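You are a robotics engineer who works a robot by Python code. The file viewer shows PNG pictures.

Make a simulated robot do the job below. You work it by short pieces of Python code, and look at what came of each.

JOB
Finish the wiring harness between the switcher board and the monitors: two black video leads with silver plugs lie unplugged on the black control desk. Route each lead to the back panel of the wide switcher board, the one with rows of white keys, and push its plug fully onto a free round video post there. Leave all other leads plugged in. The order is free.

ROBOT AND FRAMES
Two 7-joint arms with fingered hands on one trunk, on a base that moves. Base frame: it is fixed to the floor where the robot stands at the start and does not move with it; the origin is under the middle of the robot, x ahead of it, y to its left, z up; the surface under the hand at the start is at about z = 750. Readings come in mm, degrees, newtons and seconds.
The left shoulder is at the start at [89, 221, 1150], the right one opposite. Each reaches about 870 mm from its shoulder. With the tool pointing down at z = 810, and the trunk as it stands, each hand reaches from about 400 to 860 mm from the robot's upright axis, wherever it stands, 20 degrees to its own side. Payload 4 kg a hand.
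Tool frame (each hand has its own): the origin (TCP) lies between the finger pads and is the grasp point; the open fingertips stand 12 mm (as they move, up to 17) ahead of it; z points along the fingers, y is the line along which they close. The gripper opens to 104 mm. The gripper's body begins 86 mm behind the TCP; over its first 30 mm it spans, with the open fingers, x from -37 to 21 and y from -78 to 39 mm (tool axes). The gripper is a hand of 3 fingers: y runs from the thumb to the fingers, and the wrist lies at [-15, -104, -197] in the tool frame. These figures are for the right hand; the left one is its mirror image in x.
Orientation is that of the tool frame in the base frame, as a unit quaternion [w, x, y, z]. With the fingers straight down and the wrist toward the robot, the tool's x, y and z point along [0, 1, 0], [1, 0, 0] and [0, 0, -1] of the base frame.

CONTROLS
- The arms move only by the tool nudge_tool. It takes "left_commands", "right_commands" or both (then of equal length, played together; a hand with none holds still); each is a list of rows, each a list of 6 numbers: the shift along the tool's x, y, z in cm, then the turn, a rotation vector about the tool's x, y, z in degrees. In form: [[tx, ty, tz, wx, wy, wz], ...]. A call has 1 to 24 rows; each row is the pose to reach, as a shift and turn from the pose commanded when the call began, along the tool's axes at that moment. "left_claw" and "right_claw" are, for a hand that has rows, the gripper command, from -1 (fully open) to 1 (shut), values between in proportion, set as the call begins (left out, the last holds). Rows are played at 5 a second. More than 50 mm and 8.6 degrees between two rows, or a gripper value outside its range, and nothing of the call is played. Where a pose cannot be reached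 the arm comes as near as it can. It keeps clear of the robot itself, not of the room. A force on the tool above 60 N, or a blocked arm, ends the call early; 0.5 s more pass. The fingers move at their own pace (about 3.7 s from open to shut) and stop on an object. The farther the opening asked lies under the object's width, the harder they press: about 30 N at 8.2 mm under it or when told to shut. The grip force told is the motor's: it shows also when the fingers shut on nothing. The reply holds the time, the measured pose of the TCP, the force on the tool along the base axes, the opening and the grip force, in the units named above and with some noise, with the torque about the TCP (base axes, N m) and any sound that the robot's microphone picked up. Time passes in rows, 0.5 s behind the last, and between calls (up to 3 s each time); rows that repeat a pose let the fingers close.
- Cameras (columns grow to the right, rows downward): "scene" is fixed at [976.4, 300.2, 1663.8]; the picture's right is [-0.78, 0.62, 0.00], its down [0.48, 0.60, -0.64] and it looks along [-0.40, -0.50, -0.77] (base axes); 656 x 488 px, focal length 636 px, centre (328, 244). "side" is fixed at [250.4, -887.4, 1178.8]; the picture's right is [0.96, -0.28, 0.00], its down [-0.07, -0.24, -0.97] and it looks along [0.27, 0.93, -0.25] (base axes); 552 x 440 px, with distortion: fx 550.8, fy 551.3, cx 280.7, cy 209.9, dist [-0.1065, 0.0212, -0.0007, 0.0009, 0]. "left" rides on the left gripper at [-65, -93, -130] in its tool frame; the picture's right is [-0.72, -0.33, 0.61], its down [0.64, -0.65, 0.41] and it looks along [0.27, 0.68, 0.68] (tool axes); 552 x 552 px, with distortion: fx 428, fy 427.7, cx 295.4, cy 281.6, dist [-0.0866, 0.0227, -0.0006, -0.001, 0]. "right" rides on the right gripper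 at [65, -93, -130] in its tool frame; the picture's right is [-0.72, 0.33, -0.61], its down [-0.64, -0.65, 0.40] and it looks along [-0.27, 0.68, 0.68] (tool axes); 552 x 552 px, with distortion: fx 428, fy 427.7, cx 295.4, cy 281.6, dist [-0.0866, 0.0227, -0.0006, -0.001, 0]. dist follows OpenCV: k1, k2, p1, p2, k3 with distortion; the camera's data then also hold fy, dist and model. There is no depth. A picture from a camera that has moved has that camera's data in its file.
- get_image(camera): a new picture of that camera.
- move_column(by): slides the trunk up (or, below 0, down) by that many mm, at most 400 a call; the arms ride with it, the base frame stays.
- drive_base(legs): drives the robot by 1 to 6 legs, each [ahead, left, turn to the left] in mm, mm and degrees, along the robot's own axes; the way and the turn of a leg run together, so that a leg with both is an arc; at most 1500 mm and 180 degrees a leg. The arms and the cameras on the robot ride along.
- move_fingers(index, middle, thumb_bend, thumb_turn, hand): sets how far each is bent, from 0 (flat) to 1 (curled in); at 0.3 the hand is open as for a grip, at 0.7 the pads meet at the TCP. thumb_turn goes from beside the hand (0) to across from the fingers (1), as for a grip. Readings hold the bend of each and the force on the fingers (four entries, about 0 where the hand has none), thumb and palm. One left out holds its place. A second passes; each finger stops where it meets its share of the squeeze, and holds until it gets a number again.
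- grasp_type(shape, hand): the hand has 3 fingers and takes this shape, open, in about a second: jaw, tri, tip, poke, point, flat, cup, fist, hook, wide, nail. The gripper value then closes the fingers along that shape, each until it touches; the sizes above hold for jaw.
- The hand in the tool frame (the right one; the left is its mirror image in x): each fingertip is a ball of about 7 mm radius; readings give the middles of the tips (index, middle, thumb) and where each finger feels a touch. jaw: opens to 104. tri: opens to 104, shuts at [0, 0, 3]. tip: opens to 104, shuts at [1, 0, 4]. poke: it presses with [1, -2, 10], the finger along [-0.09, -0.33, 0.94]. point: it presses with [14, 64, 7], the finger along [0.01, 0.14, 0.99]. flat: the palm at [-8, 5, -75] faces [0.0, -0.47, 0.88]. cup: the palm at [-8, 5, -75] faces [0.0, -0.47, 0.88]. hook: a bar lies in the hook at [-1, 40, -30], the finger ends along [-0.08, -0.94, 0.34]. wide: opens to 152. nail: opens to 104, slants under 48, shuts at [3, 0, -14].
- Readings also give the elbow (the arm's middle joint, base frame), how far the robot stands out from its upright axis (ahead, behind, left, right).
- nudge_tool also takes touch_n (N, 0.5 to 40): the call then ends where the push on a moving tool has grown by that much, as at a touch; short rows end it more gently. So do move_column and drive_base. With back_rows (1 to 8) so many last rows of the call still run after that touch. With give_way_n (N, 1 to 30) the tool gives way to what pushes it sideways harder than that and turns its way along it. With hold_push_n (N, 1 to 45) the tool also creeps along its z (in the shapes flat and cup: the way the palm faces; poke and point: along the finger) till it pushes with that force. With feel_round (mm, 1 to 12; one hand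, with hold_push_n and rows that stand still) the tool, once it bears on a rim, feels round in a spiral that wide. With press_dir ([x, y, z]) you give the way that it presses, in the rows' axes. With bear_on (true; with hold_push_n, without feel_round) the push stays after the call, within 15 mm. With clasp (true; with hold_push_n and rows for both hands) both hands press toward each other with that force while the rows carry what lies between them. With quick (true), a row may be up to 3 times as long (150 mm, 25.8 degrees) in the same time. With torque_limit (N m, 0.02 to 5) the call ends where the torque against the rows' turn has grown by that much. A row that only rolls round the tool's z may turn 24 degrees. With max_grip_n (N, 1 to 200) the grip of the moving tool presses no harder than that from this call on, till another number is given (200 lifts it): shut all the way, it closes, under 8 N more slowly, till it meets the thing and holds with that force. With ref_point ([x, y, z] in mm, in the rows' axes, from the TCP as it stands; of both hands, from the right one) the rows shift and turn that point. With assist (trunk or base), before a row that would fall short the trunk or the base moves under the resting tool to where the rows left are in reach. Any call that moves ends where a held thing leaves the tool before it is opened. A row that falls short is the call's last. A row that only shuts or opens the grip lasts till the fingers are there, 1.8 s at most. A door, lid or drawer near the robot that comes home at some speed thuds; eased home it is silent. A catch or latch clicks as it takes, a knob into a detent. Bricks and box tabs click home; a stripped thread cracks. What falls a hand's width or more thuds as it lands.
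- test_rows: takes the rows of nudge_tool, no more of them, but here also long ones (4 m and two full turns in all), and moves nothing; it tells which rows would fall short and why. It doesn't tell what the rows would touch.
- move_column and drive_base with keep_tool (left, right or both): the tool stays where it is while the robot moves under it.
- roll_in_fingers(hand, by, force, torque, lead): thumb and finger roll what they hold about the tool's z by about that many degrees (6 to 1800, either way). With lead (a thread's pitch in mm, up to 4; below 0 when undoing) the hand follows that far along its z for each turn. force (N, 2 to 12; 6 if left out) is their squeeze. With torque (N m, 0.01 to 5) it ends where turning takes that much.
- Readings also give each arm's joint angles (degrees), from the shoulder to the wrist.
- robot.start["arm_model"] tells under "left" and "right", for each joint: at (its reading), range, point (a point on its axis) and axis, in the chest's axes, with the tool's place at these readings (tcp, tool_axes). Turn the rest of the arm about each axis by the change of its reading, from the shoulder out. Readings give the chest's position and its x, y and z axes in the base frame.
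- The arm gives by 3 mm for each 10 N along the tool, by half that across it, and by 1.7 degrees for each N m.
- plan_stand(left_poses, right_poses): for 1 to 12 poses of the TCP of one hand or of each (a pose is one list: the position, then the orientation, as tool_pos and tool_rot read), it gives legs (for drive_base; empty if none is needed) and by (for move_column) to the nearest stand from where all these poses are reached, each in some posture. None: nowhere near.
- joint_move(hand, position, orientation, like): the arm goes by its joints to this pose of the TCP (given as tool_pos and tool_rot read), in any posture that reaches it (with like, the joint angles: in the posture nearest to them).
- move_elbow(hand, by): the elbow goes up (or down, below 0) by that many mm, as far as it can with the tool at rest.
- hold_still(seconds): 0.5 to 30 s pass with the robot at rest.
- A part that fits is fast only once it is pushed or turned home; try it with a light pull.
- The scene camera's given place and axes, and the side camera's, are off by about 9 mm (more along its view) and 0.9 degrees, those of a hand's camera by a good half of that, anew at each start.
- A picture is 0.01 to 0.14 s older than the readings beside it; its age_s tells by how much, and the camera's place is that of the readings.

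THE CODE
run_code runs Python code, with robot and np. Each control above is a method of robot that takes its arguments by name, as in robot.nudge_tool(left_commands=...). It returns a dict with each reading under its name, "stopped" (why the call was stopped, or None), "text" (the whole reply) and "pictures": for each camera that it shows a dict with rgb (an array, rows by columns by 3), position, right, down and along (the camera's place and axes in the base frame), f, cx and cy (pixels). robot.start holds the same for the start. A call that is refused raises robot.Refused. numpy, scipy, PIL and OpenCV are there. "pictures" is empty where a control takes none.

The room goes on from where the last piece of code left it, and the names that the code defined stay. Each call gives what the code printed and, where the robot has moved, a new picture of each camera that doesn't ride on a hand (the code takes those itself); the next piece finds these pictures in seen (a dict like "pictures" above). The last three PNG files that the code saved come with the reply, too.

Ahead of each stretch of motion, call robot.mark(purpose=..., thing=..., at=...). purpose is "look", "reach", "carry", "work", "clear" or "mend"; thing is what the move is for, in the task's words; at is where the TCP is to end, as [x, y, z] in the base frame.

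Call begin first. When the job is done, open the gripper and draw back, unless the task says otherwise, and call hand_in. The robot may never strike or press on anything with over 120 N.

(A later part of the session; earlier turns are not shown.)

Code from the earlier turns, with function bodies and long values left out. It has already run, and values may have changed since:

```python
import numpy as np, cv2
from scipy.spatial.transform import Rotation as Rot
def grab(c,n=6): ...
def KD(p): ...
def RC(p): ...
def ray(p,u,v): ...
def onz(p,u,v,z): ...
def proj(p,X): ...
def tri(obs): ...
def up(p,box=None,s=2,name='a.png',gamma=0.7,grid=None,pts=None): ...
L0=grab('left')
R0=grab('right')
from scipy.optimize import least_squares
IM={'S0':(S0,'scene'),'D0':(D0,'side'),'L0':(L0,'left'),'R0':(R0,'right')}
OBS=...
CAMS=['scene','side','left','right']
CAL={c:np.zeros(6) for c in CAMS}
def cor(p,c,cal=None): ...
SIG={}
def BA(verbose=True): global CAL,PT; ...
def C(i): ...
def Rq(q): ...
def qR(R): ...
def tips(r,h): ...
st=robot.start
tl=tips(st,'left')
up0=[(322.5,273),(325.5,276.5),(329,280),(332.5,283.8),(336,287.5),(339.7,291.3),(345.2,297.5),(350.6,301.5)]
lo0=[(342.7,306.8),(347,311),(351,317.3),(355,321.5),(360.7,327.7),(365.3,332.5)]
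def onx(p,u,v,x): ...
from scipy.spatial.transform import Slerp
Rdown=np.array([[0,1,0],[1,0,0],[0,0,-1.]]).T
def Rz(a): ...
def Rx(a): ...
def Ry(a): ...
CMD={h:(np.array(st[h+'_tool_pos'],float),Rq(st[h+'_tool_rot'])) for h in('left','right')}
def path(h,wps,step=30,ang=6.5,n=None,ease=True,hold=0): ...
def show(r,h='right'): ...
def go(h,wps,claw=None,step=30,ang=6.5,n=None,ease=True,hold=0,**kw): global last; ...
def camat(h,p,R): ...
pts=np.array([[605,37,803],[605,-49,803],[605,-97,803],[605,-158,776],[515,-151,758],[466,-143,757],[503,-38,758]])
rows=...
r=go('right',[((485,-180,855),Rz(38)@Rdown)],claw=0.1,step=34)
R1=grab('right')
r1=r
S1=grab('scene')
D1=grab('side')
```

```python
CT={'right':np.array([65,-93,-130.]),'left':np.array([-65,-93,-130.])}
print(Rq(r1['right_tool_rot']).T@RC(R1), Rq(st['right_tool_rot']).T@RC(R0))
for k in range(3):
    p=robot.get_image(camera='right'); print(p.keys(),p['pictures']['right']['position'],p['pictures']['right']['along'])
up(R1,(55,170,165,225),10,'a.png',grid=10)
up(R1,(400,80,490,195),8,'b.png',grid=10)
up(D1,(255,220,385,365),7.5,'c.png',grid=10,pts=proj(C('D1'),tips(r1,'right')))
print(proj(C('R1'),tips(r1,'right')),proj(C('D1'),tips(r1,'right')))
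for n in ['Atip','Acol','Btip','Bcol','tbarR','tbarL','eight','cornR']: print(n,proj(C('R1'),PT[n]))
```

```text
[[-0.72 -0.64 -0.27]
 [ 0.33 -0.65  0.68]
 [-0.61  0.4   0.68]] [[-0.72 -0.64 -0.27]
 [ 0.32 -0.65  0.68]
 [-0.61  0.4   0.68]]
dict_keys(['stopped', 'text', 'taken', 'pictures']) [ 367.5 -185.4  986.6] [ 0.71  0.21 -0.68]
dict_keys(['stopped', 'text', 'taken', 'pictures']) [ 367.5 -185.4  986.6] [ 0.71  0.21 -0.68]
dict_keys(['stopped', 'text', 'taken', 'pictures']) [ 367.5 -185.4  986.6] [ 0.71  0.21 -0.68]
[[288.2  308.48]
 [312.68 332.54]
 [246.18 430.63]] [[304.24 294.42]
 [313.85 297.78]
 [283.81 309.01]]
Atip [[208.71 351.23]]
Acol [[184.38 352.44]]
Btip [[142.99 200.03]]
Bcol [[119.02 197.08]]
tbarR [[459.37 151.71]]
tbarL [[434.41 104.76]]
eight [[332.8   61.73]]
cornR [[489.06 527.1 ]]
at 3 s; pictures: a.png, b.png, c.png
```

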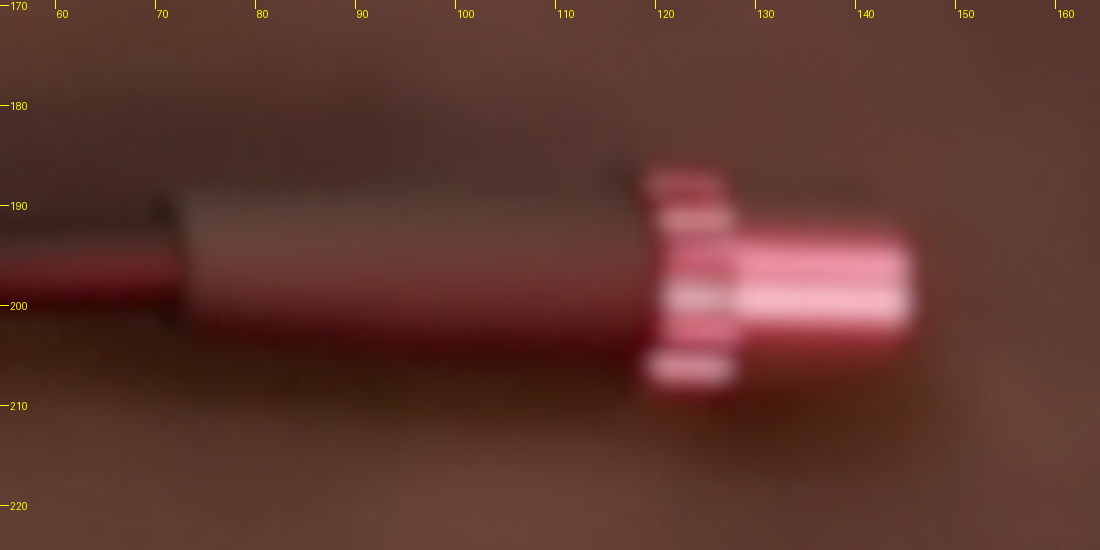

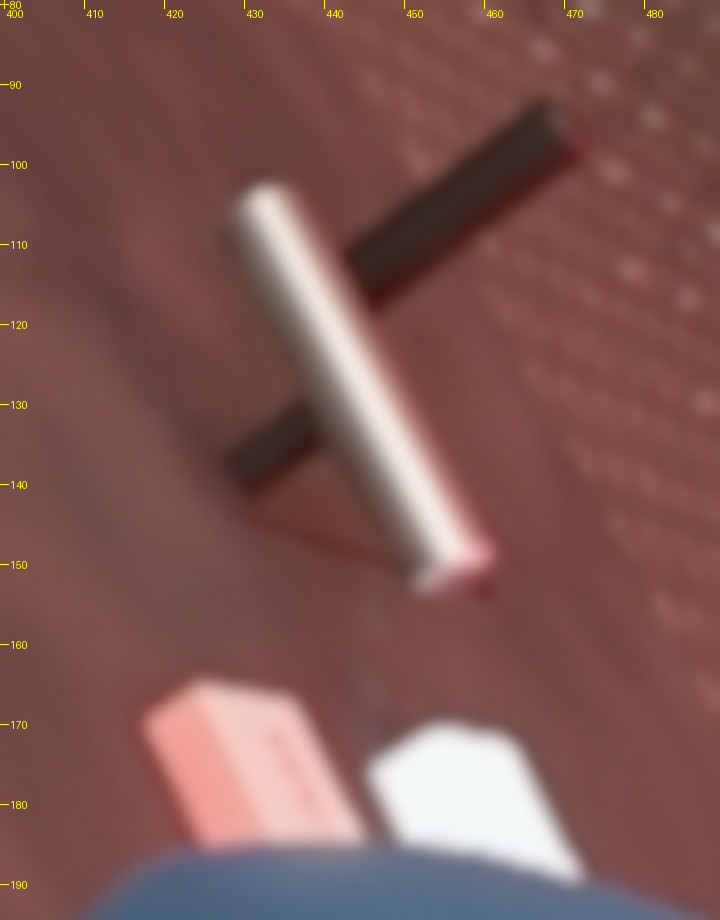

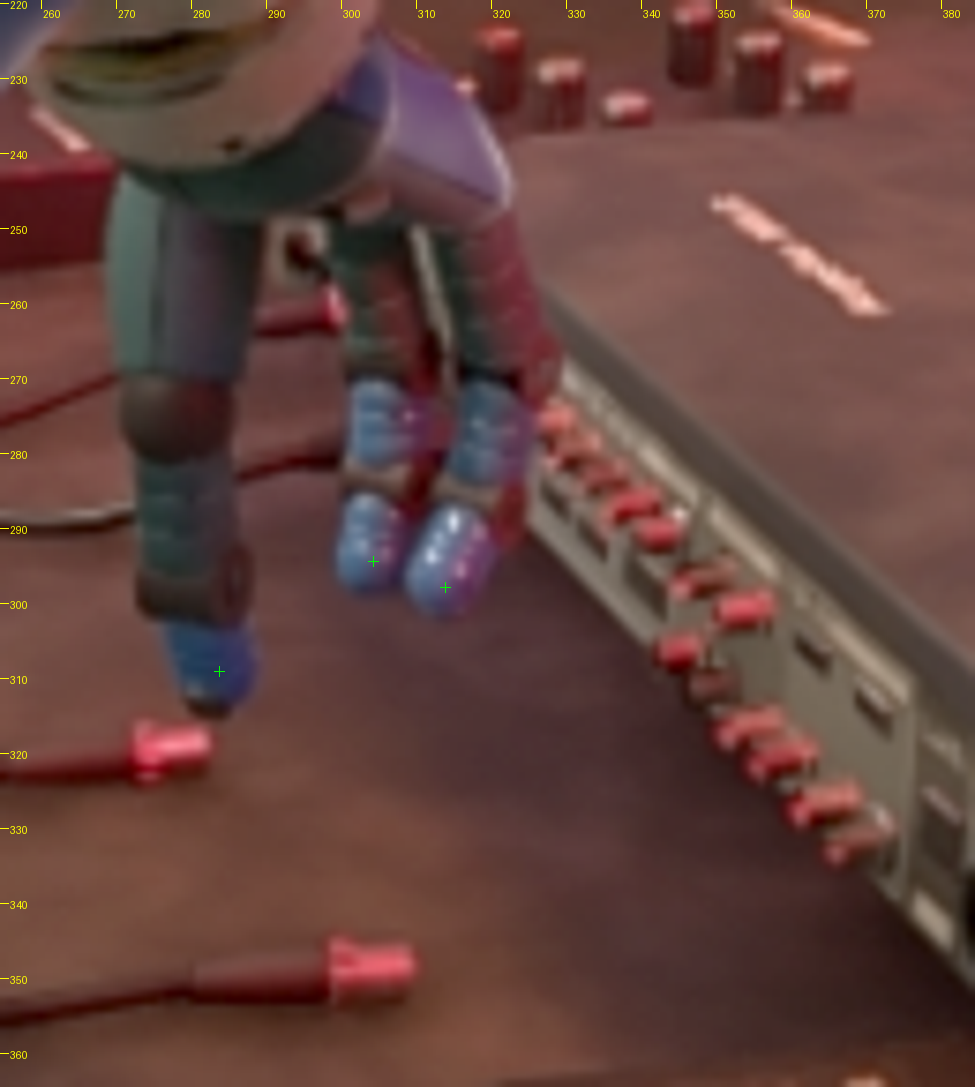

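```python
def add(n,i,uv): OBS.setdefault(n,{})[i]=uv
add('Atip','R1',(206.3,349));add('Acol','R1',(186,351.5));add('Btip','R1',(141,197.5));add('Bcol','R1',(121,196.5))
add('Atip','D0',(309.7,348.7));add('Acol','D0',(300,349.2));add('Btip','D0',(282.3,319.3))
OBS['Aend']={'R1':(137.8,357.7),'D0':(280,350.7)};OBS['Bend']={'R1':(71.5,196),'D0':(256,322)}
add('tbarR','R1',(456.5,151.7));add('tbarL','R1',(432.3,104.8));add('eight','R1',(331.7,61.2));add('cornR','R1',(489,524))
OBS['pTL']={'D0':(323.5,262.3),'R1':(261.5,57)};OBS['pBL']={'D0':(322.3,286.5),'R1':(228.5,100)}
OBS['bar0']={'D0':(325,265),'R1':(260,65)};OBS['gap']={'D0':(348.3,287),'R1':(311,180.5)};OBS['bar3']={'D0':(357.7,296),'R1':(330,225.5)}
u1=[(246.2,82.5),(253.3,99.7),(260.7,117.3),(268.5,135.8),(276.3,154.6),(284.5,174),(297.3,203.2),(306.8,226.2)]
l1=[(272.7,205.3),(280.8,225.3),(290.6,250)]
for k in range(8): OBS['u%d'%(k+1)]={'D0':up0[k],'R1':u1[k]}; SIG['u%d'%(k+1)]=1
for k in range(3): OBS['l%d'%(k+1)]={'D0':lo0[k],'R1':l1[k]}; SIG['l%d'%(k+1)]=1
def toolfromcam(p,h='right'):
    A=np.array([[-0.72,0.33,-0.61],[-0.64,-0.65,0.40],[-0.27,0.68,0.68]]).T
    R=RC(p)@RCT.T; U,_,Vt=np.linalg.svd(R); R=U@Vt
    return p['position']-R@CT[h],R
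RCT=(Rq(r1['right_tool_rot']).T@RC(R1)+Rq(st['right_tool_rot']).T@RC(R0))/2
print(toolfromcam(R0)[0],toolfromcam(R1)[0])
def tipsc(p,r): t,R=toolfromcam(p); return t+np.array(r['right_fingertips'])@R.T
tr=tipsc(R0,st);t1=tipsc(R1,r1)
KNOWN=[('D0',tr[0],(405.5,187.8),1.2),('D0',tr[1],(414.7,192.8),1.2),('D0',tr[2],(305.3,196),1.2),('D0',tl[2],(258.7,88.3),1),
('S0',tr[2],(324.5,77.3),1),('S0',tr[0],(266.5,107.5),1),('S0',tr[1],(259.5,103),1.5),
('R0',tr[0],(307,267.5),2),('R0',tr[1],(329.5,288),2),('R0',tr[2],(213,502),4),('L0',tl[1],(258,294),2.5),('L0',tl[0],(281,274),2.5),
('D1',t1[0],(303.7,294.4),.8),('D1',t1[1],(313.3,297.4),.8),('D1',t1[2],(283,309.5),1),('R1',t1[0],(288,305.5),2),('R1',t1[1],(313.5,328),2)]
BA()
```

```text
[ 485.89 -371.68 1058.99] [ 481.15 -179.2   856.91]
c1 [ 650.2 -133.7  845.6] {'S0': [-0.1, 0.0], 'D0': [0.3, -0.2], 'R0': [-0.2, 0.2]}
c2 [ 710.7 -133.7  844.3] {'S0': [-0.3, 0.1], 'D0': [-0.4, -0.2], 'R0': [0.0, 0.1]}
c3 [ 649.  -243.2  845.2] {'S0': [-0.2, 0.0], 'D0': [-0.1, -0.0], 'R0': [-0.0, 0.0]}
c4 [ 711.1 -243.5  844.3] {'S0': [0.0, -0.2], 'D0': [0.4, 0.0], 'R0': [-0.3, -0.0]}
cornR [ 611.3 -318.   836.4] {'S0': [0.1, -0.3], 'D0': [-0.0, 0.0], 'R0': [0.2, -0.5], 'R1': [-0.3, 0.2]}
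cornL [612.3 122.9 834.7] {'S0': [-0.3, -0.3], 'D0': [0.3, 0.1], 'L0': [-0.2, 0.3]}
brk1 [ 492.5 -250.1  787.2] {'S0': [0.5, -0.1], 'D0': [0.4, 0.1]}
brk2 [ 486.9 -310.8  786.4] {'S0': [0.4, 0.3], 'D0': [0.8, -0.3], 'R0': [-0.1, 0.4]}
brk3 [ 580.2 -320.8  785.6] {'S0': [0.5, 0.0], 'D0': [-0.2, 0.2], 'R0': [0.3, -0.2]}
Atip [ 513.5 -149.8  756.2] {'S0': [0.6, 0.2], 'D0': [-0.2, 0.2], 'R1': [0.3, 0.1]}
Btip [502.4 -36.8 757.1] {'S0': [0.7, 0.2], 'D0': [-0.2, -0.3], 'R1': [0.2, 0.3]}
Acol [ 497.9 -148.1  757.7] {'S0': [-1.5, 0.0], 'D0': [-0.4, -0.2], 'R1': [-0.2, -0.1]}
Bcol [487.1 -37.  758.7] {'S0': [-1.7, 0.2], 'D0': [-0.3, -0.3], 'R1': [-0.2, -0.1]}
tbarR [806.8 -36.  861.1] {'S0': [0.5, 0.6], 'D0': [-0.0, 0.4], 'L0': [0.3, -0.3], 'R1': [0.3, -0.1]}
tbarL [806.5  23.6 862.2] {'S0': [0.2, -0.2], 'D0': [0.7, 0.1], 'L0': [-0.1, 0.2], 'R1': [-0.0, -0.1]}
eight [671.5  54.4 845.2] {'S0': [0.0, 0.0], 'D0': [0.2, -0.3], 'L0': [0.1, -0.1], 'R1': [-0.2, 0.0]}
k1 [685.6 262.5 831.3] {'D0': [0.1, -0.0], 'L0': [0.0, 0.0]}
k2 [691.1 224.9 831.4] {'D0': [-0.1, 0.0], 'L0': [-0.0, -0.0]}
k3 [697.1 187.3 831.2] {'D0': [-0.2, 0.1], 'L0': [-0.0, -0.1]}
k6 [766.  197.8 831. ] {'D0': [-0.0, 0.0], 'L0': [-0.0, -0.0]}
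kr1 [ 682.4 -390.4  830.4] {'D0': [0.0, -0.0], 'R0': [-0.0, 0.0]}
kr2 [ 752.  -376.8  829.4] {'D0': [0.1, -0.1], 'R0': [-0.1, 0.1]}
Aend [ 467.  -144.6  757.8] {'R1': [-0.0, 0.0], 'D0': [0.1, -0.1]}
Bend [455.7 -36.9 758.2] {'R1': [-0.1, 0.0], 'D0': [0.2, -0.1]}
pTL [620.4  72.1 813.7] {'D0': [0.2, -0.7], 'R1': [-0.2, 0.2]}
pBL [616.6  68.  763. ] {'D0': [-0.1, 0.1], 'R1': [0.1, -0.0]}
bar0 [622.3  69.6 807.6] {'D0': [0.1, -0.1], 'R1': [-0.1, 0.0]}
gap [620.4 -50.1 808.5] {'D0': [0.0, -0.1], 'R1': [-0.0, 0.0]}
bar3 [620.4 -90.5 807.9] {'D0': [-0.0, 0.0], 'R1': [0.0, -0.0]}
u1 [613.   60.4 793.6] {'D0': [-0.3, 0.7], 'R1': [0.3, -0.2]}
u2 [611.9  40.6 794.2] {'D0': [-0.3, 0.5], 'R1': [0.2, -0.1]}
u3 [611.7  21.9 794.1] {'D0': [-0.3, 0.5], 'R1': [0.2, -0.1]}
u4 [611.3   2.6 794.3] {'D0': [-0.2, 0.4], 'R1': [0.2, -0.1]}
u5 [610.5 -16.5 794.6] {'D0': [-0.2, 0.4], 'R1': [0.2, -0.1]}
u6 [610.  -35.6 795. ] {'D0': [-0.2, 0.4], 'R1': [0.2, -0.1]}
u7 [609.5 -63.2 795.5] {'D0': [0.1, -0.1], 'R1': [-0.0, 0.0]}
u8 [610.1 -83.5 795.1] {'D0': [-0.4, 0.6], 'R1': [0.3, -0.2]}
l1 [610.1 -49.7 770.3] {'D0': [-0.5, 0.7], 'R1': [0.3, -0.2]}
l2 [610.1 -68.8 770.3] {'D0': [-0.6, 0.9], 'R1': [0.4, -0.2]}
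l3 [608.8 -91.9 770.7] {'D0': [0.0, -0.0], 'R1': [-0.0, 0.0]}
known D0 [0.1 0.5]
known D0 [-0.25  0.09]
known D0 [-1.11  0.41]
known D0 [-0.48  0.75]
known S0 [-0.51 -0.52]
known S0 [-0.37 -0.56]
known S0 [-0.37 -0.3 ]
known R0 [ 1.39 -0.05]
known R0 [ 0.26 -0.11]
known R0 [ 1.53 -3.34]
known L0 [ 0.08 -0.26]
known L0 [-0.41 -1.36]
known D1 [-0.09 -0.41]
known D1 [-0.09 -0.07]
known D1 [ 0.15 -0.94]
known R1 [-0.6  -0.77]
known R1 [-1.61  0.82]
{'scene': array([ 2.89, -2.14,  5.42,  0.75,  0.86, -0.14]), 'side': array([-0.54, -5.02,  4.08, -0.12, -0.05,  0.16]), 'left': array([-2.65, -1.78, -5.69,  0.15, -0.02,  0.33]), 'right': array([  2.14,   0.39, -10.16,   0.21,   0.45,  -0.25])}
at 3 s; pictures: none, as the robot has not moved
```

```python
def sync(p,r,h='right'):
    t,R=toolfromcam(p); Rm=Rot.from_matrix([R,Rq(r[h+'_tool_rot'])]).mean().as_matrix()
    CMD[h]=((t+np.array(r[h+'_tool_pos']))/2,Rm)
def ang(R): return Rot.from_matrix(R@Rdown.T).as_euler('zyx',degrees=True)
def snap(k,n=6):
    for a,c in (('R','right'),('S','scene'),('D','side')):
        p=grab(c,n); IM[a+str(k)]=(p,c); globals()[a+str(k)]=p
    globals()['r'+str(k)]=last
    t,R=toolfromcam(IM['R'+str(k)][0]); print('tool from cam',t,ang(R),'read',last['right_tool_pos'],ang(Rq(last['right_tool_rot'])))
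sync(R1,r1)
r=go('right',[((478.5,-146,786),Rz(83.6)@Rdown)],claw=0.3)
snap(2)
up(R2,None,2,'a.png',grid=50,pts=proj(C('R2'),[PT[n] for n in['Atip','Acol','Aend','Btip','Bcol','Bend']]))
```

```text
stopped: None t 5.4
  tool_pos [481.0, -148.0, 784.5]
  tool_rot [-0.002, 0.057, 0.998, 0.002]
  force [-0.3, 0.4, 0.0]
  ft_torque [-0.01, -0.01, 0.01]
  opening 36.0
  grip_force 0.1
  finger forces [0.0, 0.1, 0.1, 0.0, 0.0, 0.1]
  fingertips [[5.9, 24.8, 4.6], [-10.8, 25.2, 4.2], [-0.5, -25.8, 3.1]]
  joint angles [31.7, 55.8, -41.7, 106.5, 87.1, -62.5, -44.0]
  elbow [240.8, -461.6, 993.5]
 * right joints allow a turn about the tool's z of [140.0, -160.0]
tool from cam [ 478.86 -148.43  784.75] [83.59  0.32  0.18] read [481.0, -148.0, 784.5] [83.46  0.22  0.24]
at 5 s; pictures: scene, side, a.png
```

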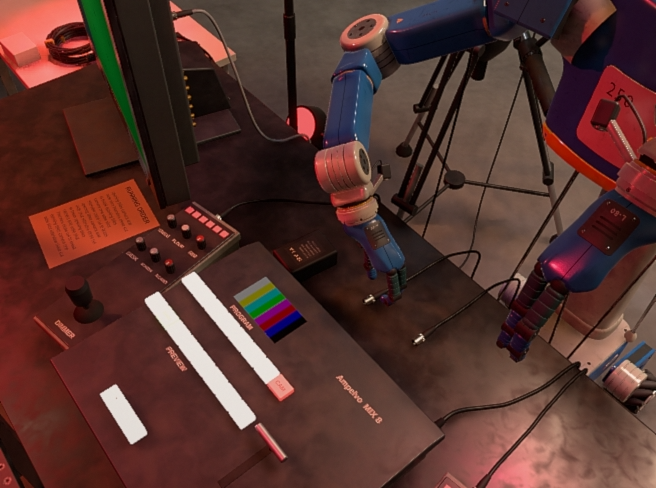

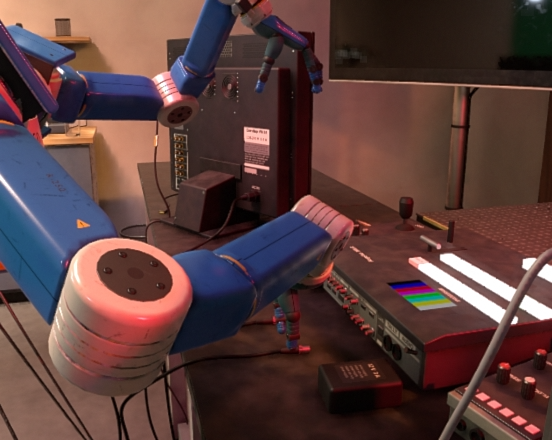

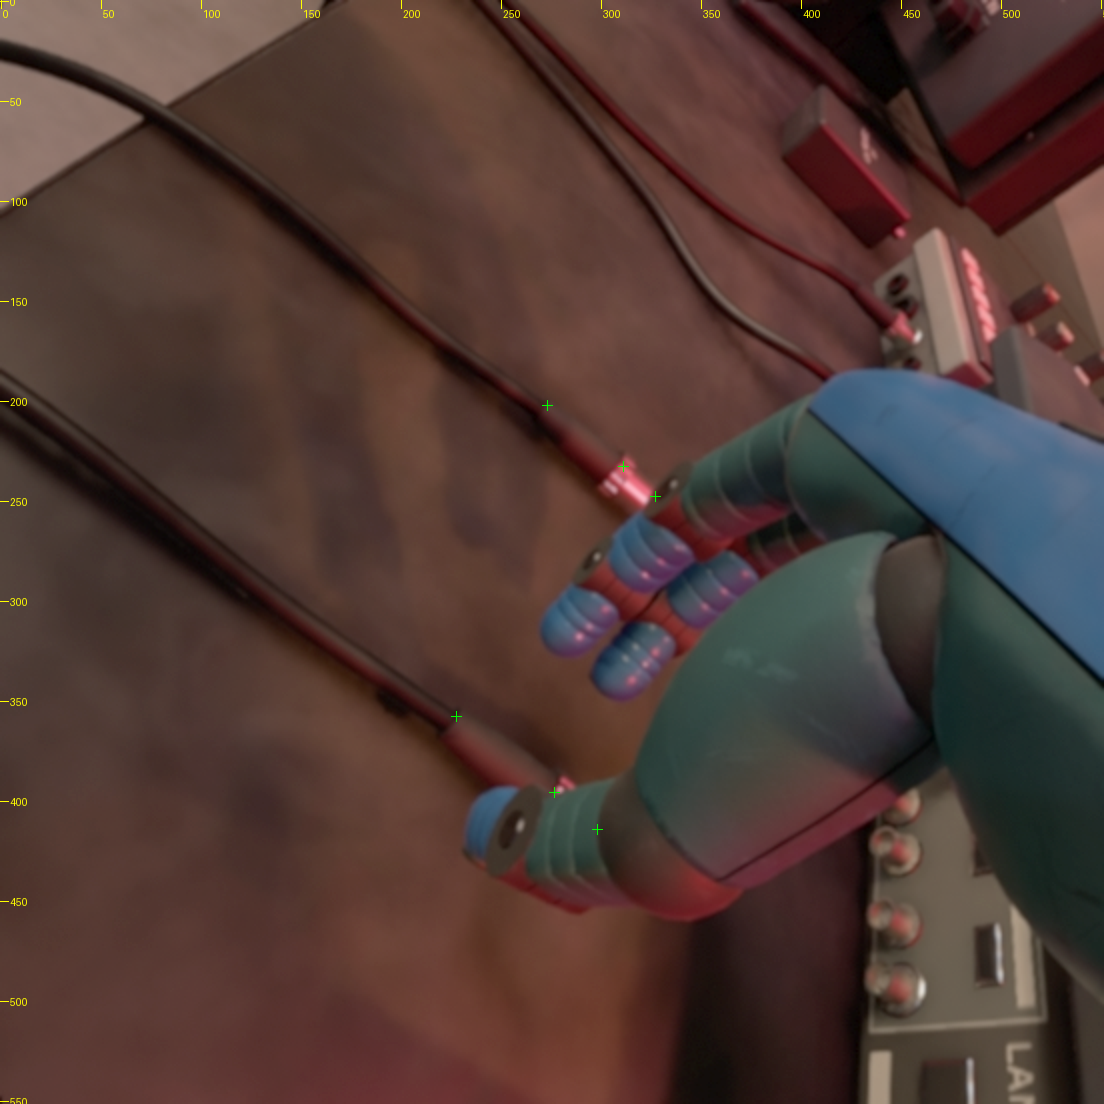

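```python
up(R2,(190,180,360,440),4.5,'a.png',grid=10,pts=proj(C('R2'),tipsc(R2,r2)))
up(R2,(410,380,552,552),6.5,'b.png',grid=10)
up(D2,(255,270,385,375),8.5,'c.png',grid=10,pts=proj(C('D2'),tipsc(R2,r2)))
print(robot.get_image(camera='right')['text'],robot.get_image(camera='right')['taken'])
```

```text
taken
at 5 s; pictures: a.png, b.png, c.png
```

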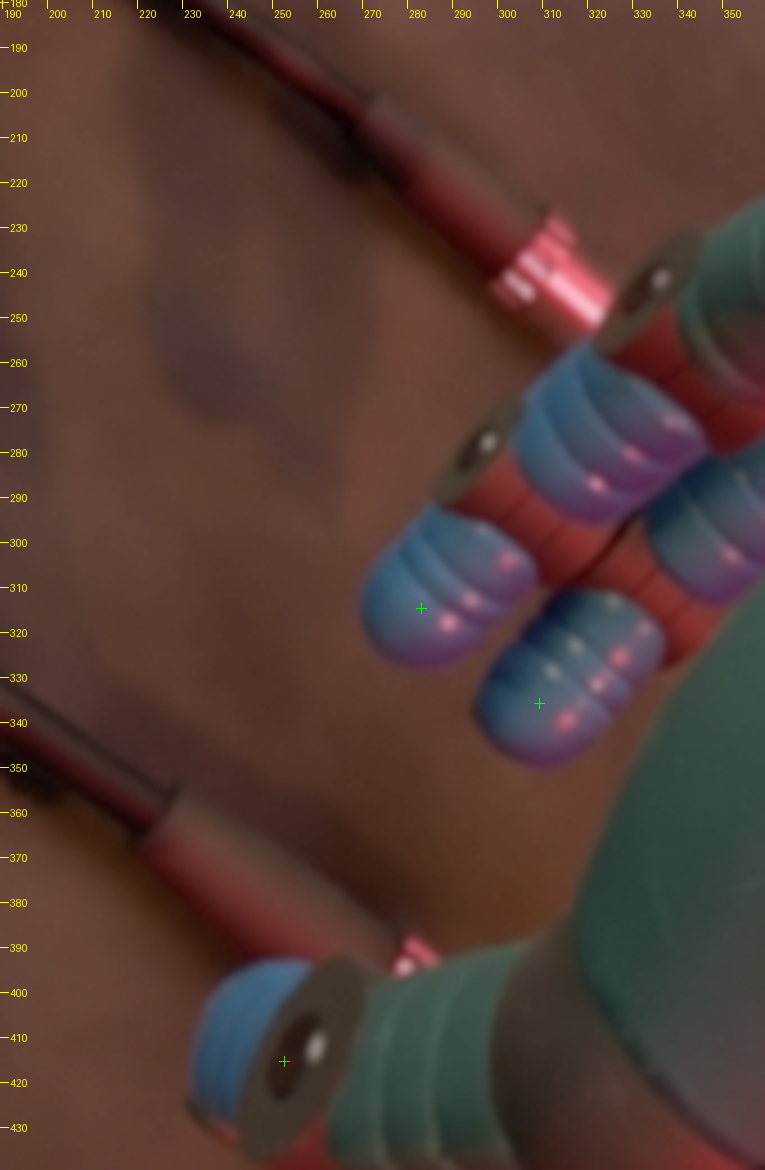

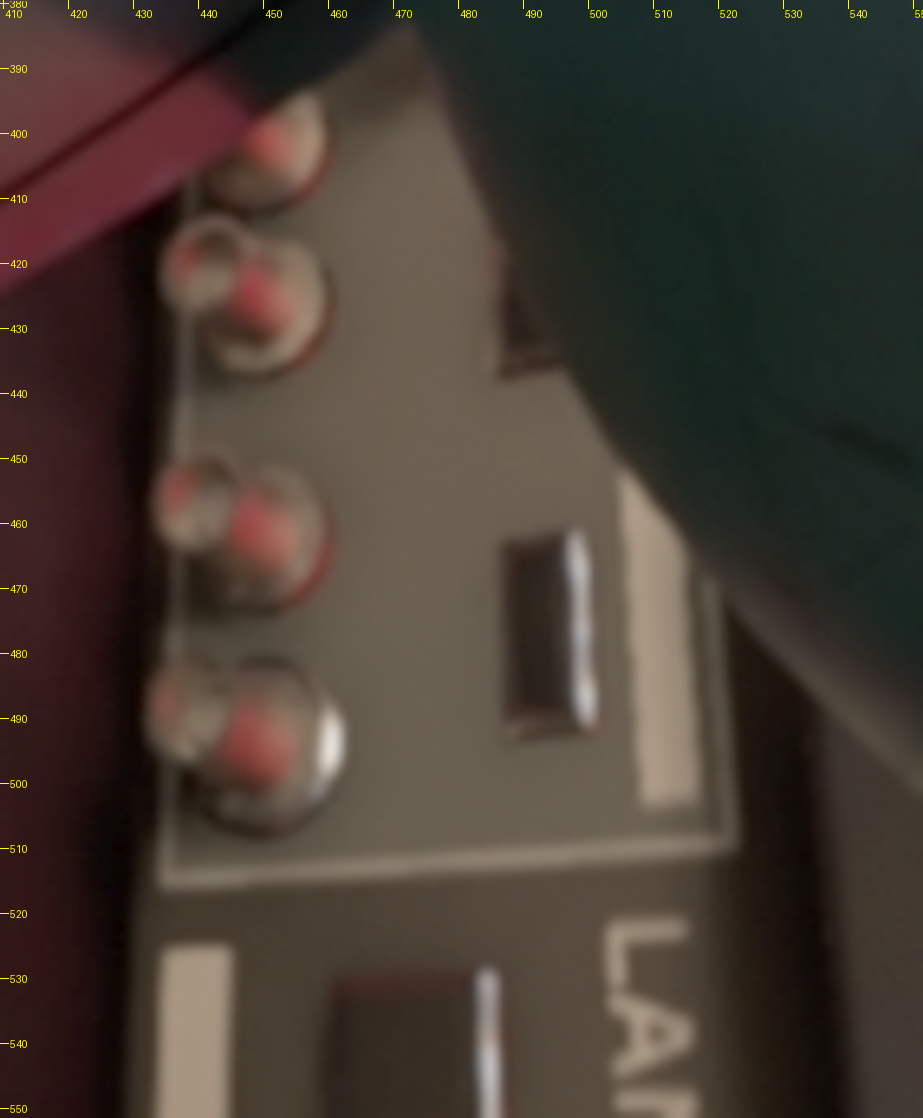

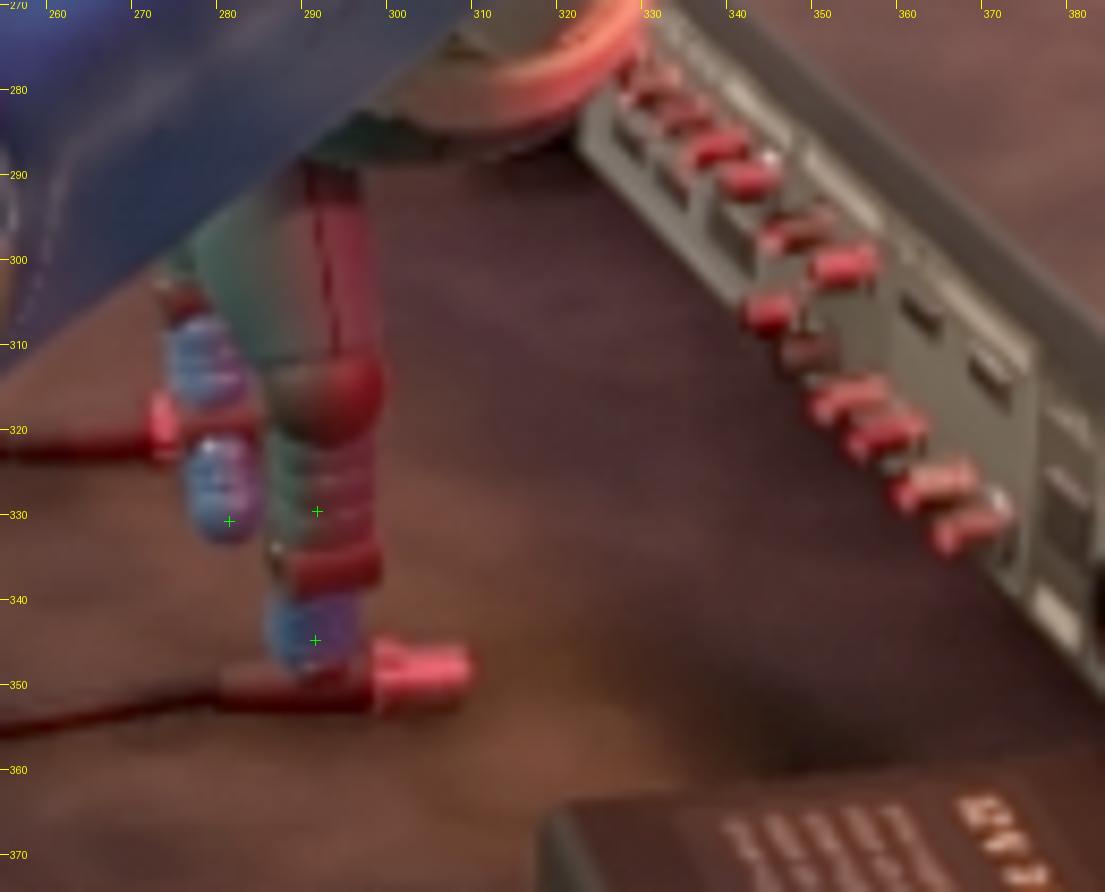

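```python
STOP={}
def regstop(k,p,r):
    t,R=toolfromcam(p); Rm=Rot.from_matrix([R,Rq(r['right_tool_rot'])]).mean().as_matrix()
    STOP[k]=((t+np.array(r['right_tool_pos']))/2,Rm); DEL.setdefault(k,np.zeros(6))
DEL={}
U,_,Vt=np.linalg.svd(np.array([[-0.72,0.33,-0.61],[-0.64,-0.65,0.40],[-0.27,0.68,0.68]]).T*0+ (Rq(r1['right_tool_rot']).T@RC(R1)+Rq(st['right_tool_rot']).T@RC(R0)+Rq(r2['right_tool_rot']).T@RC(R2))); RCT=U@Vt
regstop(0,R0,st);regstop(1,R1,r1);regstop(2,R2,r2)
def TP(k,d=None):
    d=DEL[k] if d is None else d; t,R=STOP[k]; return t+d[:3],Rot.from_rotvec(np.radians(d[3:])).as_matrix()@R
def camT(p,T):
    q=dict(p); q['position']=T[0]+T[1]@CT['right']; q['right'],q['down'],q['along']=(T[1]@RCT).T; return q
def C(i,cal=None,dl=None):
    p,c=IM[i]
    if c=='right':
        k=int(i[1:]); p=camT(p,TP(k,None if dl is None else dl[k]))
    return cor(p,c,cal)
ft=lambda r,j: np.array(r['right_fingertips'][j])
KT=[('D0',0,ft(st,0),(405.5,187.8),1.2),('D0',0,ft(st,1),(414.7,192.8),1.2),('D0',0,ft(st,2),(305.3,196),1.2),
('S0',0,ft(st,2),(324.5,77.3),1),('S0',0,ft(st,0),(266.5,107.5),1),('S0',0,ft(st,1),(259.5,103),1.5),
('R0',0,ft(st,0),(307,267.5),2),('R0',0,ft(st,1),(329.5,288),2),('R0',0,ft(st,2),(213,502),4),
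('D1',1,ft(r1,0),(303.7,294.4),.8),('D1',1,ft(r1,1),(313.3,297.4),.8),('D1',1,ft(r1,2),(283,309.5),1),('R1',1,ft(r1,0),(288,305.5),2),('R1',1,ft(r1,1),(313.5,328),2),
('D2',2,ft(r2,0),(280.7,329.2),.8),('D2',2,ft(r2,2),(291.3,344),1),('R2',2,ft(r2,0),(284.3,313.5),2),('R2',2,ft(r2,1),(309.8,335.3),2)]
KNOWN=[('D0',tl[2],(258.7,88.3),1.3),('L0',tl[1],(258,294),2.5),('L0',tl[0],(281,274),2.5)]
add('Aend','R2',(224,361.5));add('Bend','R2',(270,205));add('Bcol','R2',(307.5,238))
for k,uv in ((4,(441,420.2)),(5,(439.8,456.8)),(6,(438.2,489))): OBS['l%d'%k]={'D0':lo0[k-1],'R2':uv};SIG['l%d'%k]=1
OBS['pTR']={'R2':(521.8,510),'D0':(376,310.3)};OBS['pBR']={'R2':(434.7,515),'D0':(374.5,338.5)};OBS['bar4']={'R2':(512.5,503),'D0':(375,312.3)};OBS['wl']={'R2':(440,525),'D0':(376.6,339.5)}
OBS['x1']={'D0':(387.5,342.5),'R0':(39.5,234)};OBS['x2']={'D0':(396.3,351.5),'R0':(63.5,253)}
for n in ('Acol','Bcol','Atip','Btip'): SIG[n]=1
ZPRI={'Atip':(757.5,4)}
posts=['u%d'%k for k in range(1,9)]+['l%d'%k for k in range(1,7)]
EQ=[(posts,0,.3),(posts[:8],2,.2),(posts[8:],2,.2),(['pTL','pBL','bar0','gap','bar3','pTR','pBR','bar4','wl'],0,.5),(['bar0','gap','bar3','bar4'],2,.3),(['c1','c3'],2,.2),(['c2','c4'],2,.2),(['cornL','cornR'],2,.5),(['Acol','Bcol'],2,.3),(['Aend','Bend'],2,.5)]
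def BA(verbose=True):
    global CAL,PT,DEL
    names=[n for n in OBS if len(OBS[n])>1]; ks=sorted(STOP); nk=len(ks)
    X0=[PT[n] if n in PT else tri([(C(i),*uv) for i,uv in OBS[n].items()])[0] for n in names]
    used=sorted({i for n in names for i in OBS[n]}|{k[0] for k in KT}|{k[0] for k in KNOWN})
    def res(x,rep=False):
        cal={c:x[6*i:6*i+6] for i,c in enumerate(CAMS)}; dl={k:x[24+6*j:30+6*j] for j,k in enumerate(ks)}
        X=dict(zip(names,x[24+6*nk:].reshape(-1,3))); r=[]
        for c in CAMS: r.append(cal[c]/(np.array([5,5,8,.55,.55,.55])*(1 if c in('scene','side') else .6)))
        for k in ks: r.append(dl[k]/np.array([1,1,1,.15,.15,.15]))
        out={n:{} for n in names}
        for i in used:
            cam=C(i,cal,dl); ns=[n for n in names if i in OBS[n]]
            Xs=[X[n] for n in ns]; uv=[OBS[n][i] for n in ns]; sg=[SIG.get(n,.6) for n in ns]
            for ii,k,pt,u,s in KT:
                if ii==i: t,R=TP(k,dl[k]); Xs.append(t+R@pt);uv.append(u);sg.append(s)
            for ii,Xk,u,s in KNOWN:
                if ii==i: Xs.append(Xk);uv.append(u);sg.append(s)
            e=proj(cam,np.array(Xs))-np.array(uv); r.append((e/np.array(sg)[:,None]).ravel())
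            if rep:
                for n,ee in zip(ns,e): out[n][i]=ee.round(1).tolist()
                if len(e)>len(ns): print(i,'tips',e[len(ns):].round(1).tolist())
        for n in ZPRI: r.append([(X[n][2]-ZPRI[n][0])/ZPRI[n][1]])
        for ns,a,s in EQ:
            v=np.array([X[n][a] for n in ns]); r.append((v-v.mean())/s)
        if rep:
            for n in names: print(n,X[n].round(1),out[n])
        return np.concatenate(r)
    x=least_squares(res,np.r_[np.concatenate([CAL[c] for c in CAMS]+[DEL[k] for k in ks]),np.ravel(X0)],loss='soft_l1',f_scale=2,x_scale='jac',max_nfev=25).x
    CAL={c:x[6*i:6*i+6] for i,c in enumerate(CAMS)}; DEL={k:x[24+6*j:30+6*j] for j,k in enumerate(ks)}; PT=dict(zip(names,x[24+6*nk:].reshape(-1,3)))
    if verbose: res(x,True)
    print(CAL,DEL)
BA()
t,R=TP(2);print(t,[R.T@(PT[n]-t) for n in('Atip','Acol','Aend')])
```

```text
D0 tips [[0.1, 0.2], [-0.3, -0.2], [-0.9, -0.2], [-0.4, 0.3]]
D1 tips [[-0.2, -0.2], [-0.2, 0.2], [0.0, -0.7]]
D2 tips [[0.6, 0.1], [0.1, -0.6]]
L0 tips [[-0.1, 0.1], [-0.6, -1.0]]
R0 tips [[1.4, -0.1], [0.2, -0.0], [1.2, -3.4]]
R1 tips [[-0.6, -0.9], [-1.7, 0.8]]
R2 tips [[-1.1, 1.1], [-0.4, 0.4]]
S0 tips [[-0.2, -0.5], [-0.1, -0.4], [-0.1, -0.2]]
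c1 [ 650.6 -134.4  845.1] {'D0': [0.1, -0.1], 'R0': [-0.1, 0.1], 'S0': [-0.1, 0.1]}
c2 [ 711.  -134.4  844. ] {'D0': [-0.6, -0.1], 'R0': [0.2, -0.0], 'S0': [-0.2, 0.1]}
c3 [ 649.7 -243.8  845.1] {'D0': [-0.2, -0.0], 'R0': [0.1, -0.0], 'S0': [-0.2, 0.0]}
c4 [ 711.8 -244.   844. ] {'D0': [0.2, 0.2], 'R0': [-0.2, -0.1], 'S0': [0.0, -0.1]}
cornR [ 612.2 -318.7  835.9] {'D0': [-0.0, 0.2], 'R0': [0.2, -0.3], 'R1': [-0.4, 0.1], 'S0': [-0.0, -0.2]}
cornL [612.6 122.2 835.4] {'D0': [0.3, -0.5], 'L0': [-0.2, 0.2], 'S0': [-0.1, -0.5]}
brk1 [ 493.3 -251.1  786.7] {'D0': [0.3, 0.1], 'S0': [0.5, -0.1]}
brk2 [ 487.9 -311.9  786. ] {'D0': [0.8, -0.3], 'R0': [-0.2, 0.4], 'S0': [0.2, 0.3]}
brk3 [ 581.2 -321.6  785.3] {'D0': [-0.2, 0.2], 'R0': [0.3, -0.2], 'S0': [0.4, 0.0]}
Atip [ 514.2 -150.8  755.8] {'D0': [-0.3, 0.1], 'R1': [0.3, 0.1], 'S0': [0.5, 0.2]}
Btip [503.  -38.1 756.5] {'D0': [-0.3, -0.3], 'R1': [0.2, 0.3], 'S0': [0.5, 0.2]}
Acol [ 498.6 -149.1  757.1] {'D0': [-0.4, -0.3], 'R1': [-0.3, -0.1], 'S0': [-1.5, 0.1]}
Bcol [488.2 -38.2 757.1] {'D0': [-0.1, 0.1], 'R1': [-0.2, 0.6], 'R2': [0.3, -1.1], 'S0': [-2.1, 0.7]}
tbarR [807.2 -36.6 861.4] {'D0': [-0.1, 0.3], 'L0': [0.2, -0.3], 'R1': [0.3, -0.0], 'S0': [0.4, 0.5]}
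tbarL [806.8  23.  862.4] {'D0': [0.6, -0.0], 'L0': [-0.1, 0.2], 'R1': [-0.0, -0.0], 'S0': [0.1, -0.2]}
eight [671.9  53.6 844.8] {'D0': [0.1, -0.4], 'L0': [0.2, -0.0], 'R1': [-0.1, -0.0], 'S0': [-0.1, 0.2]}
k1 [686.2 262.  830.5] {'D0': [0.1, -0.0], 'L0': [0.0, 0.0]}
k2 [691.7 224.5 830.7] {'D0': [-0.1, 0.0], 'L0': [-0.0, -0.0]}
k3 [697.6 186.8 830.5] {'D0': [-0.2, 0.1], 'L0': [-0.0, -0.1]}
k6 [766.5 197.2 830.5] {'D0': [0.0, -0.0], 'L0': [0.0, 0.0]}
kr1 [ 683.6 -391.   830.3] {'D0': [0.0, -0.0], 'R0': [-0.0, 0.0]}
kr2 [ 753.2 -377.2  829.4] {'D0': [0.1, -0.1], 'R0': [-0.1, 0.0]}
Aend [ 467.7 -145.8  757.5] {'D0': [0.0, -0.2], 'R1': [-0.0, 0.0], 'R2': [0.0, 0.0]}
Bend [456.3 -38.4 757.7] {'D0': [0.2, -0.2], 'R1': [-0.2, -0.1], 'R2': [-0.0, 0.2]}
pTL [621.1  71.6 812.9] {'D0': [0.3, -0.6], 'R1': [-0.2, 0.1]}
pBL [620.9  70.9 759.3] {'D0': [0.9, 0.7], 'R1': [0.1, -0.3]}
bar0 [621.4  67.4 807.7] {'D0': [-0.4, -0.2], 'R1': [-0.3, 0.2]}
gap [621.2 -50.7 807.7] {'D0': [0.1, 0.1], 'R1': [-0.2, 0.1]}
bar3 [621.1 -91.3 807.6] {'D0': [-0.0, -0.0], 'R1': [0.2, -0.1]}
u1 [610.8  56.8 794.7] {'D0': [-1.2, 0.5], 'R1': [-0.2, 0.2]}
u2 [610.7  38.2 794.7] {'D0': [-0.8, 0.4], 'R1': [0.0, 0.1]}
u3 [610.7  19.6 794.7] {'D0': [-0.8, 0.4], 'R1': [0.2, 0.0]}
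u4 [610.7   0.7 794.7] {'D0': [-0.6, 0.2], 'R1': [0.2, -0.0]}
u5 [610.7 -17.8 794.7] {'D0': [-0.4, 0.2], 'R1': [0.4, -0.1]}
u6 [610.7 -36.5 794.7] {'D0': [-0.2, 0.3], 'R1': [0.4, -0.2]}
u7 [610.7 -63.8 794.7] {'D0': [0.3, -0.0], 'R1': [0.1, -0.1]}
u8 [610.7 -84.4 794.7] {'D0': [-0.4, 0.6], 'R1': [0.3, -0.2]}
l1 [610.7 -50.7 769.9] {'D0': [-0.5, 0.7], 'R1': [0.2, -0.1]}
l2 [610.7 -69.7 769.9] {'D0': [-0.7, 0.9], 'R1': [0.3, -0.2]}
l3 [610.7 -92.4 769.8] {'D0': [0.5, 0.0], 'R1': [0.4, -0.3]}
l4 [ 610.7 -108.7  769.9] {'D0': [0.4, -0.1], 'R2': [-0.2, -0.0]}
l5 [ 610.7 -132.2  769.9] {'D0': [0.5, -0.3], 'R2': [-0.3, -0.0]}
l6 [ 610.7 -151.   769.9] {'D0': [0.7, -0.0], 'R2': [0.1, -0.1]}
pTR [ 621.1 -161.7  812.2] {'D0': [0.1, 0.0], 'R2': [0.0, -0.0]}
pBR [ 621.1 -161.3  760.6] {'D0': [-0.2, 1.1], 'R2': [0.3, -0.1]}
bar4 [ 621.1 -158.   807.6] {'D0': [-0.1, -0.3], 'R2': [0.1, 0.0]}
wl [ 621.4 -166.8  764. ] {'D0': [-0.5, -0.3], 'R2': [-0.1, 0.1]}
x1 [ 620.2 -207.2  778.9] {'D0': [0.0, -0.0], 'R0': [-0.0, 0.0]}
x2 [ 620.3 -236.1  779. ] {'D0': [0.2, -0.1], 'R0': [-0.1, 0.1]}
{'scene': array([ 3.35, -2.7 ,  6.32,  0.72,  0.79, -0.16]), 'side': array([-0.02, -4.83,  3.37, -0.16, -0.05,  0.  ]), 'left': array([-2.74, -1.79, -5.61,  0.2 ,  0.02,  0.26]), 'right': array([ 1.63,  0.55, -9.98,  0.23,  0.64, -0.41])} {0: array([ 0.57, -0.24, -0.41, -0.05,  0.01,  0.03]), 1: array([-0.08, -0.46, -0.86,  0.05, -0.06,  0.01]), 2: array([-0.23,  0.62,  1.07,  0.02, -0.05,  0.03])}
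[ 479.77 -147.6   785.73] [array([-34.74,   0.57,  29.75]), array([-19.  ,   0.54,  28.55]), array([12.08,  0.35, 28.25])]
at 5 s; pictures: none, as the robot has not moved
```

```python
CMD['right']=TP(2)
t,R=CMD['right']
r=go('right',[(t+[0,0.4,-24.3],R)],step=8,touch_n=3)
if not r['stopped']:
    r=go('right',[CMD['right']],claw=1,n=1,hold=2)
snap(3)
up(R3,(150,240,400,490),4,'a.png',grid=20)
up(D3,(255,290,385,375),8.5,'b.png',grid=10)
```

```text
stopped: stopped in row 4 (right hand): the force on the tool changed by as much as was asked; the commanded pose now lies on the row's line, as far along as the tool got t 7.3
  tool_pos [481.4, -146.3, 761.3]
  tool_rot [-0.003, 0.058, 0.998, 0.0]
  force [0.7, -0.4, 1.2]
  ft_torque [0.03, 0.02, -0.02]
  opening 36.1
  grip_force 0.1
  finger forces [1.2, 0.0, 0.0, 0.0, 0.0, 0.1]
  fingertips [[5.9, 24.8, 4.6], [-10.8, 25.2, 4.2], [-0.5, -25.8, 3.1]]
  joint angles [30.5, 54.2, -42.9, 104.2, 85.8, -61.0, -45.9]
  elbow [235.9, -456.8, 982.5]
 * right_touch [[10.3, 25.0, 12.3], None, None]
 * right joints allow a turn about the tool's z of [130.0, -160.0]
 * stopped in row 4 (right hand) the force on the tool changed by as much as was asked; the commanded pose now lies on the row's line, as far along as the tool got
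tool from cam [ 480.33 -147.38  761.99] [83.36  0.26  0.29] read [481.4, -146.3, 761.3] [83.35  0.34  0.02]
at 7 s; pictures: scene, side, a.png, b.png
```

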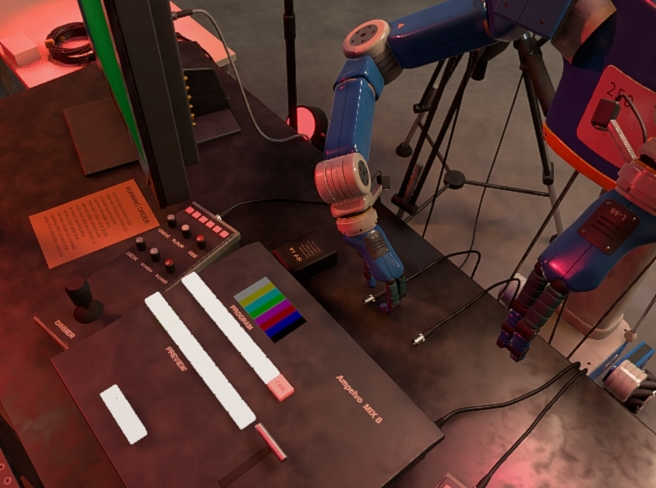

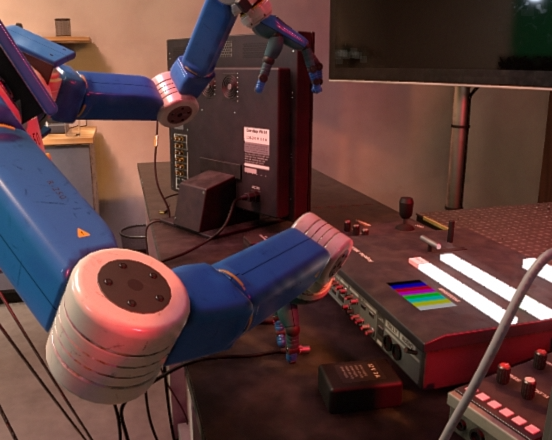

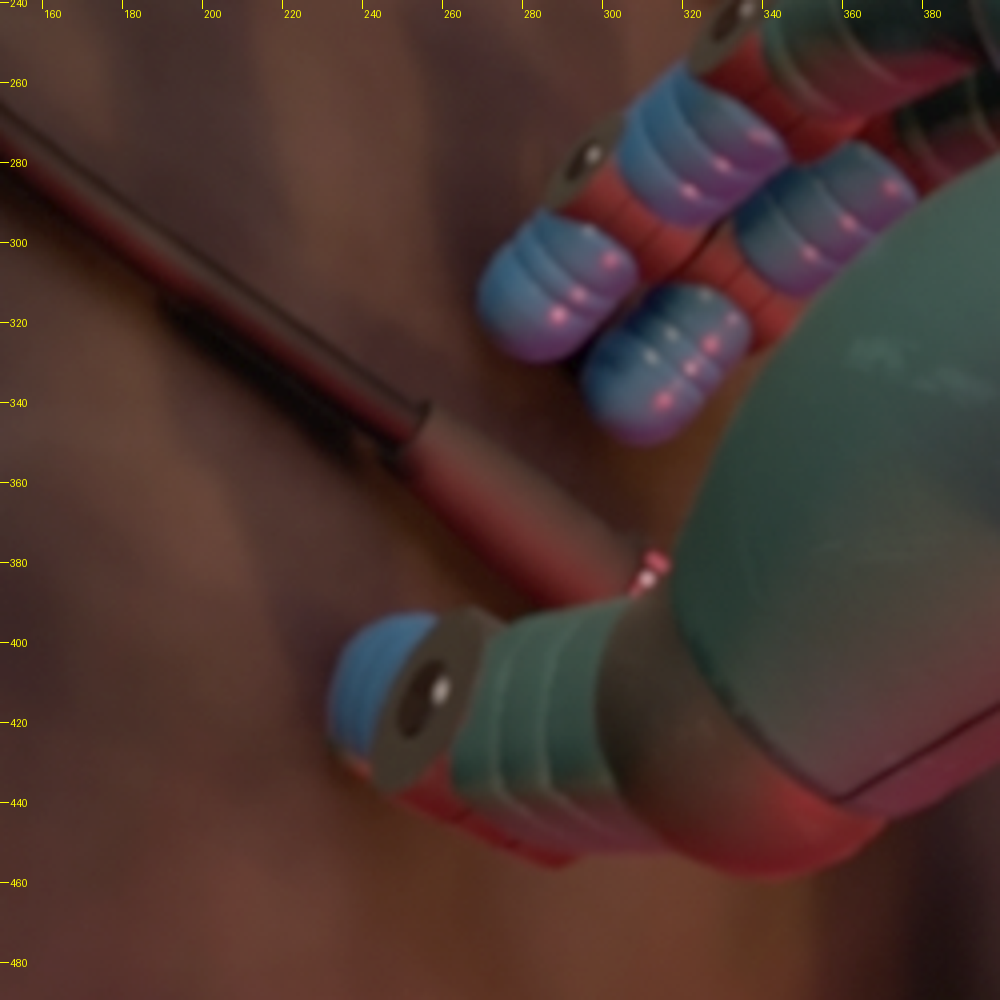

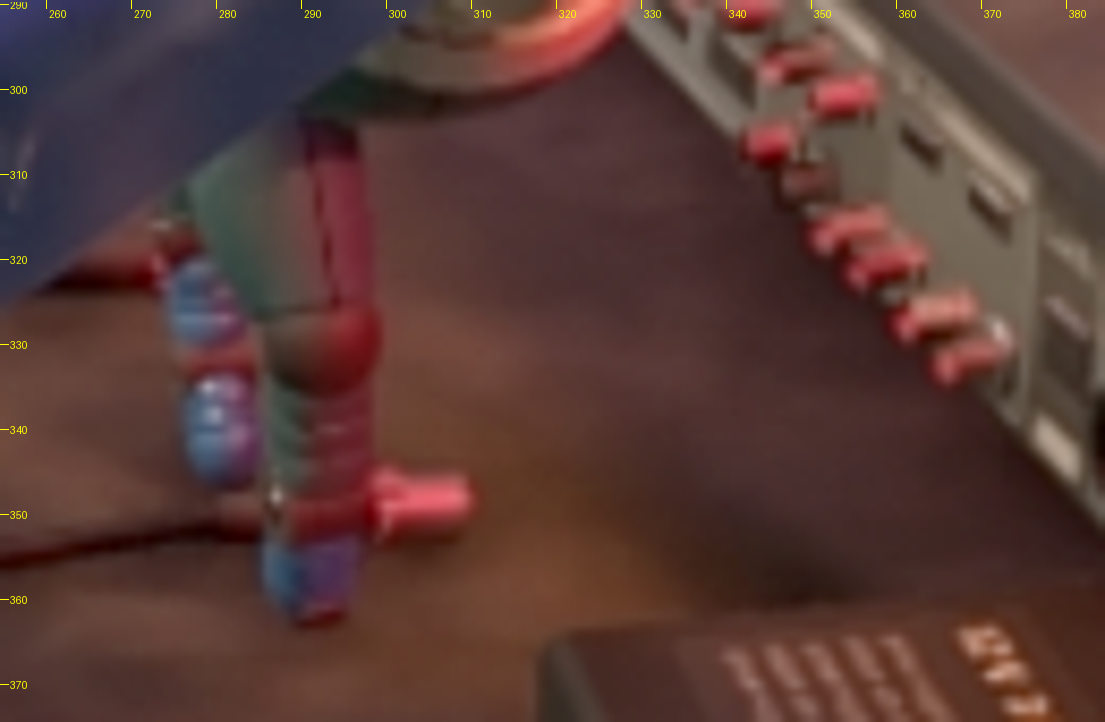

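```python
regstop(3,R3,r3); CMD['right']=TP(3); t,R=CMD['right']
r=go('right',[(t+[0,0,0.4],R)],claw=1,n=1,hold=3)
snap(4)
up(R4,(150,240,400,490),4,'a.png',grid=20)
up(D4,(255,290,385,375),8.5,'b.png',grid=10)
up(S4,(345,260,445,330),10,'c.png',grid=10)
```

```text
stopped: None t 9.6
  tool_pos [481.0, -148.2, 762.3]
  tool_rot [-0.003, 0.058, 0.998, 0.0]
  force [-0.5, 0.1, 0.4]
  ft_torque [0.01, 0.02, 0.0]
  opening 1.0
  grip_force 30.2
  finger forces [18.4, 9.7, 0.0, 0.0, 28.6, 0.0]
  fingertips [[6.3, 5.3, 4.8], [-11.6, 6.4, 3.8], [-0.1, -11.5, 2.6]]
  joint angles [30.5, 54.3, -42.8, 104.3, 85.8, -61.0, -45.9]
  elbow [235.9, -456.8, 982.5]
 * left_mean force [-0.28, 0.1, -0.32]
 * right_mean force [-0.55, 0.03, 0.87]
 * right_touch [[4.5, 2.1, 4.5], [-12.1, 3.1, 4.0], [0.0, -7.7, 4.3]]
 * right joints allow a turn about the tool's z of [130.0, -160.0]
tool from cam [ 479.01 -147.92  762.02] [83.32  0.25  0.16] read [481.0, -148.2, 762.3] [83.35  0.34  0.02]
at 10 s; pictures: scene, side, a.png, b.png, c.png
```

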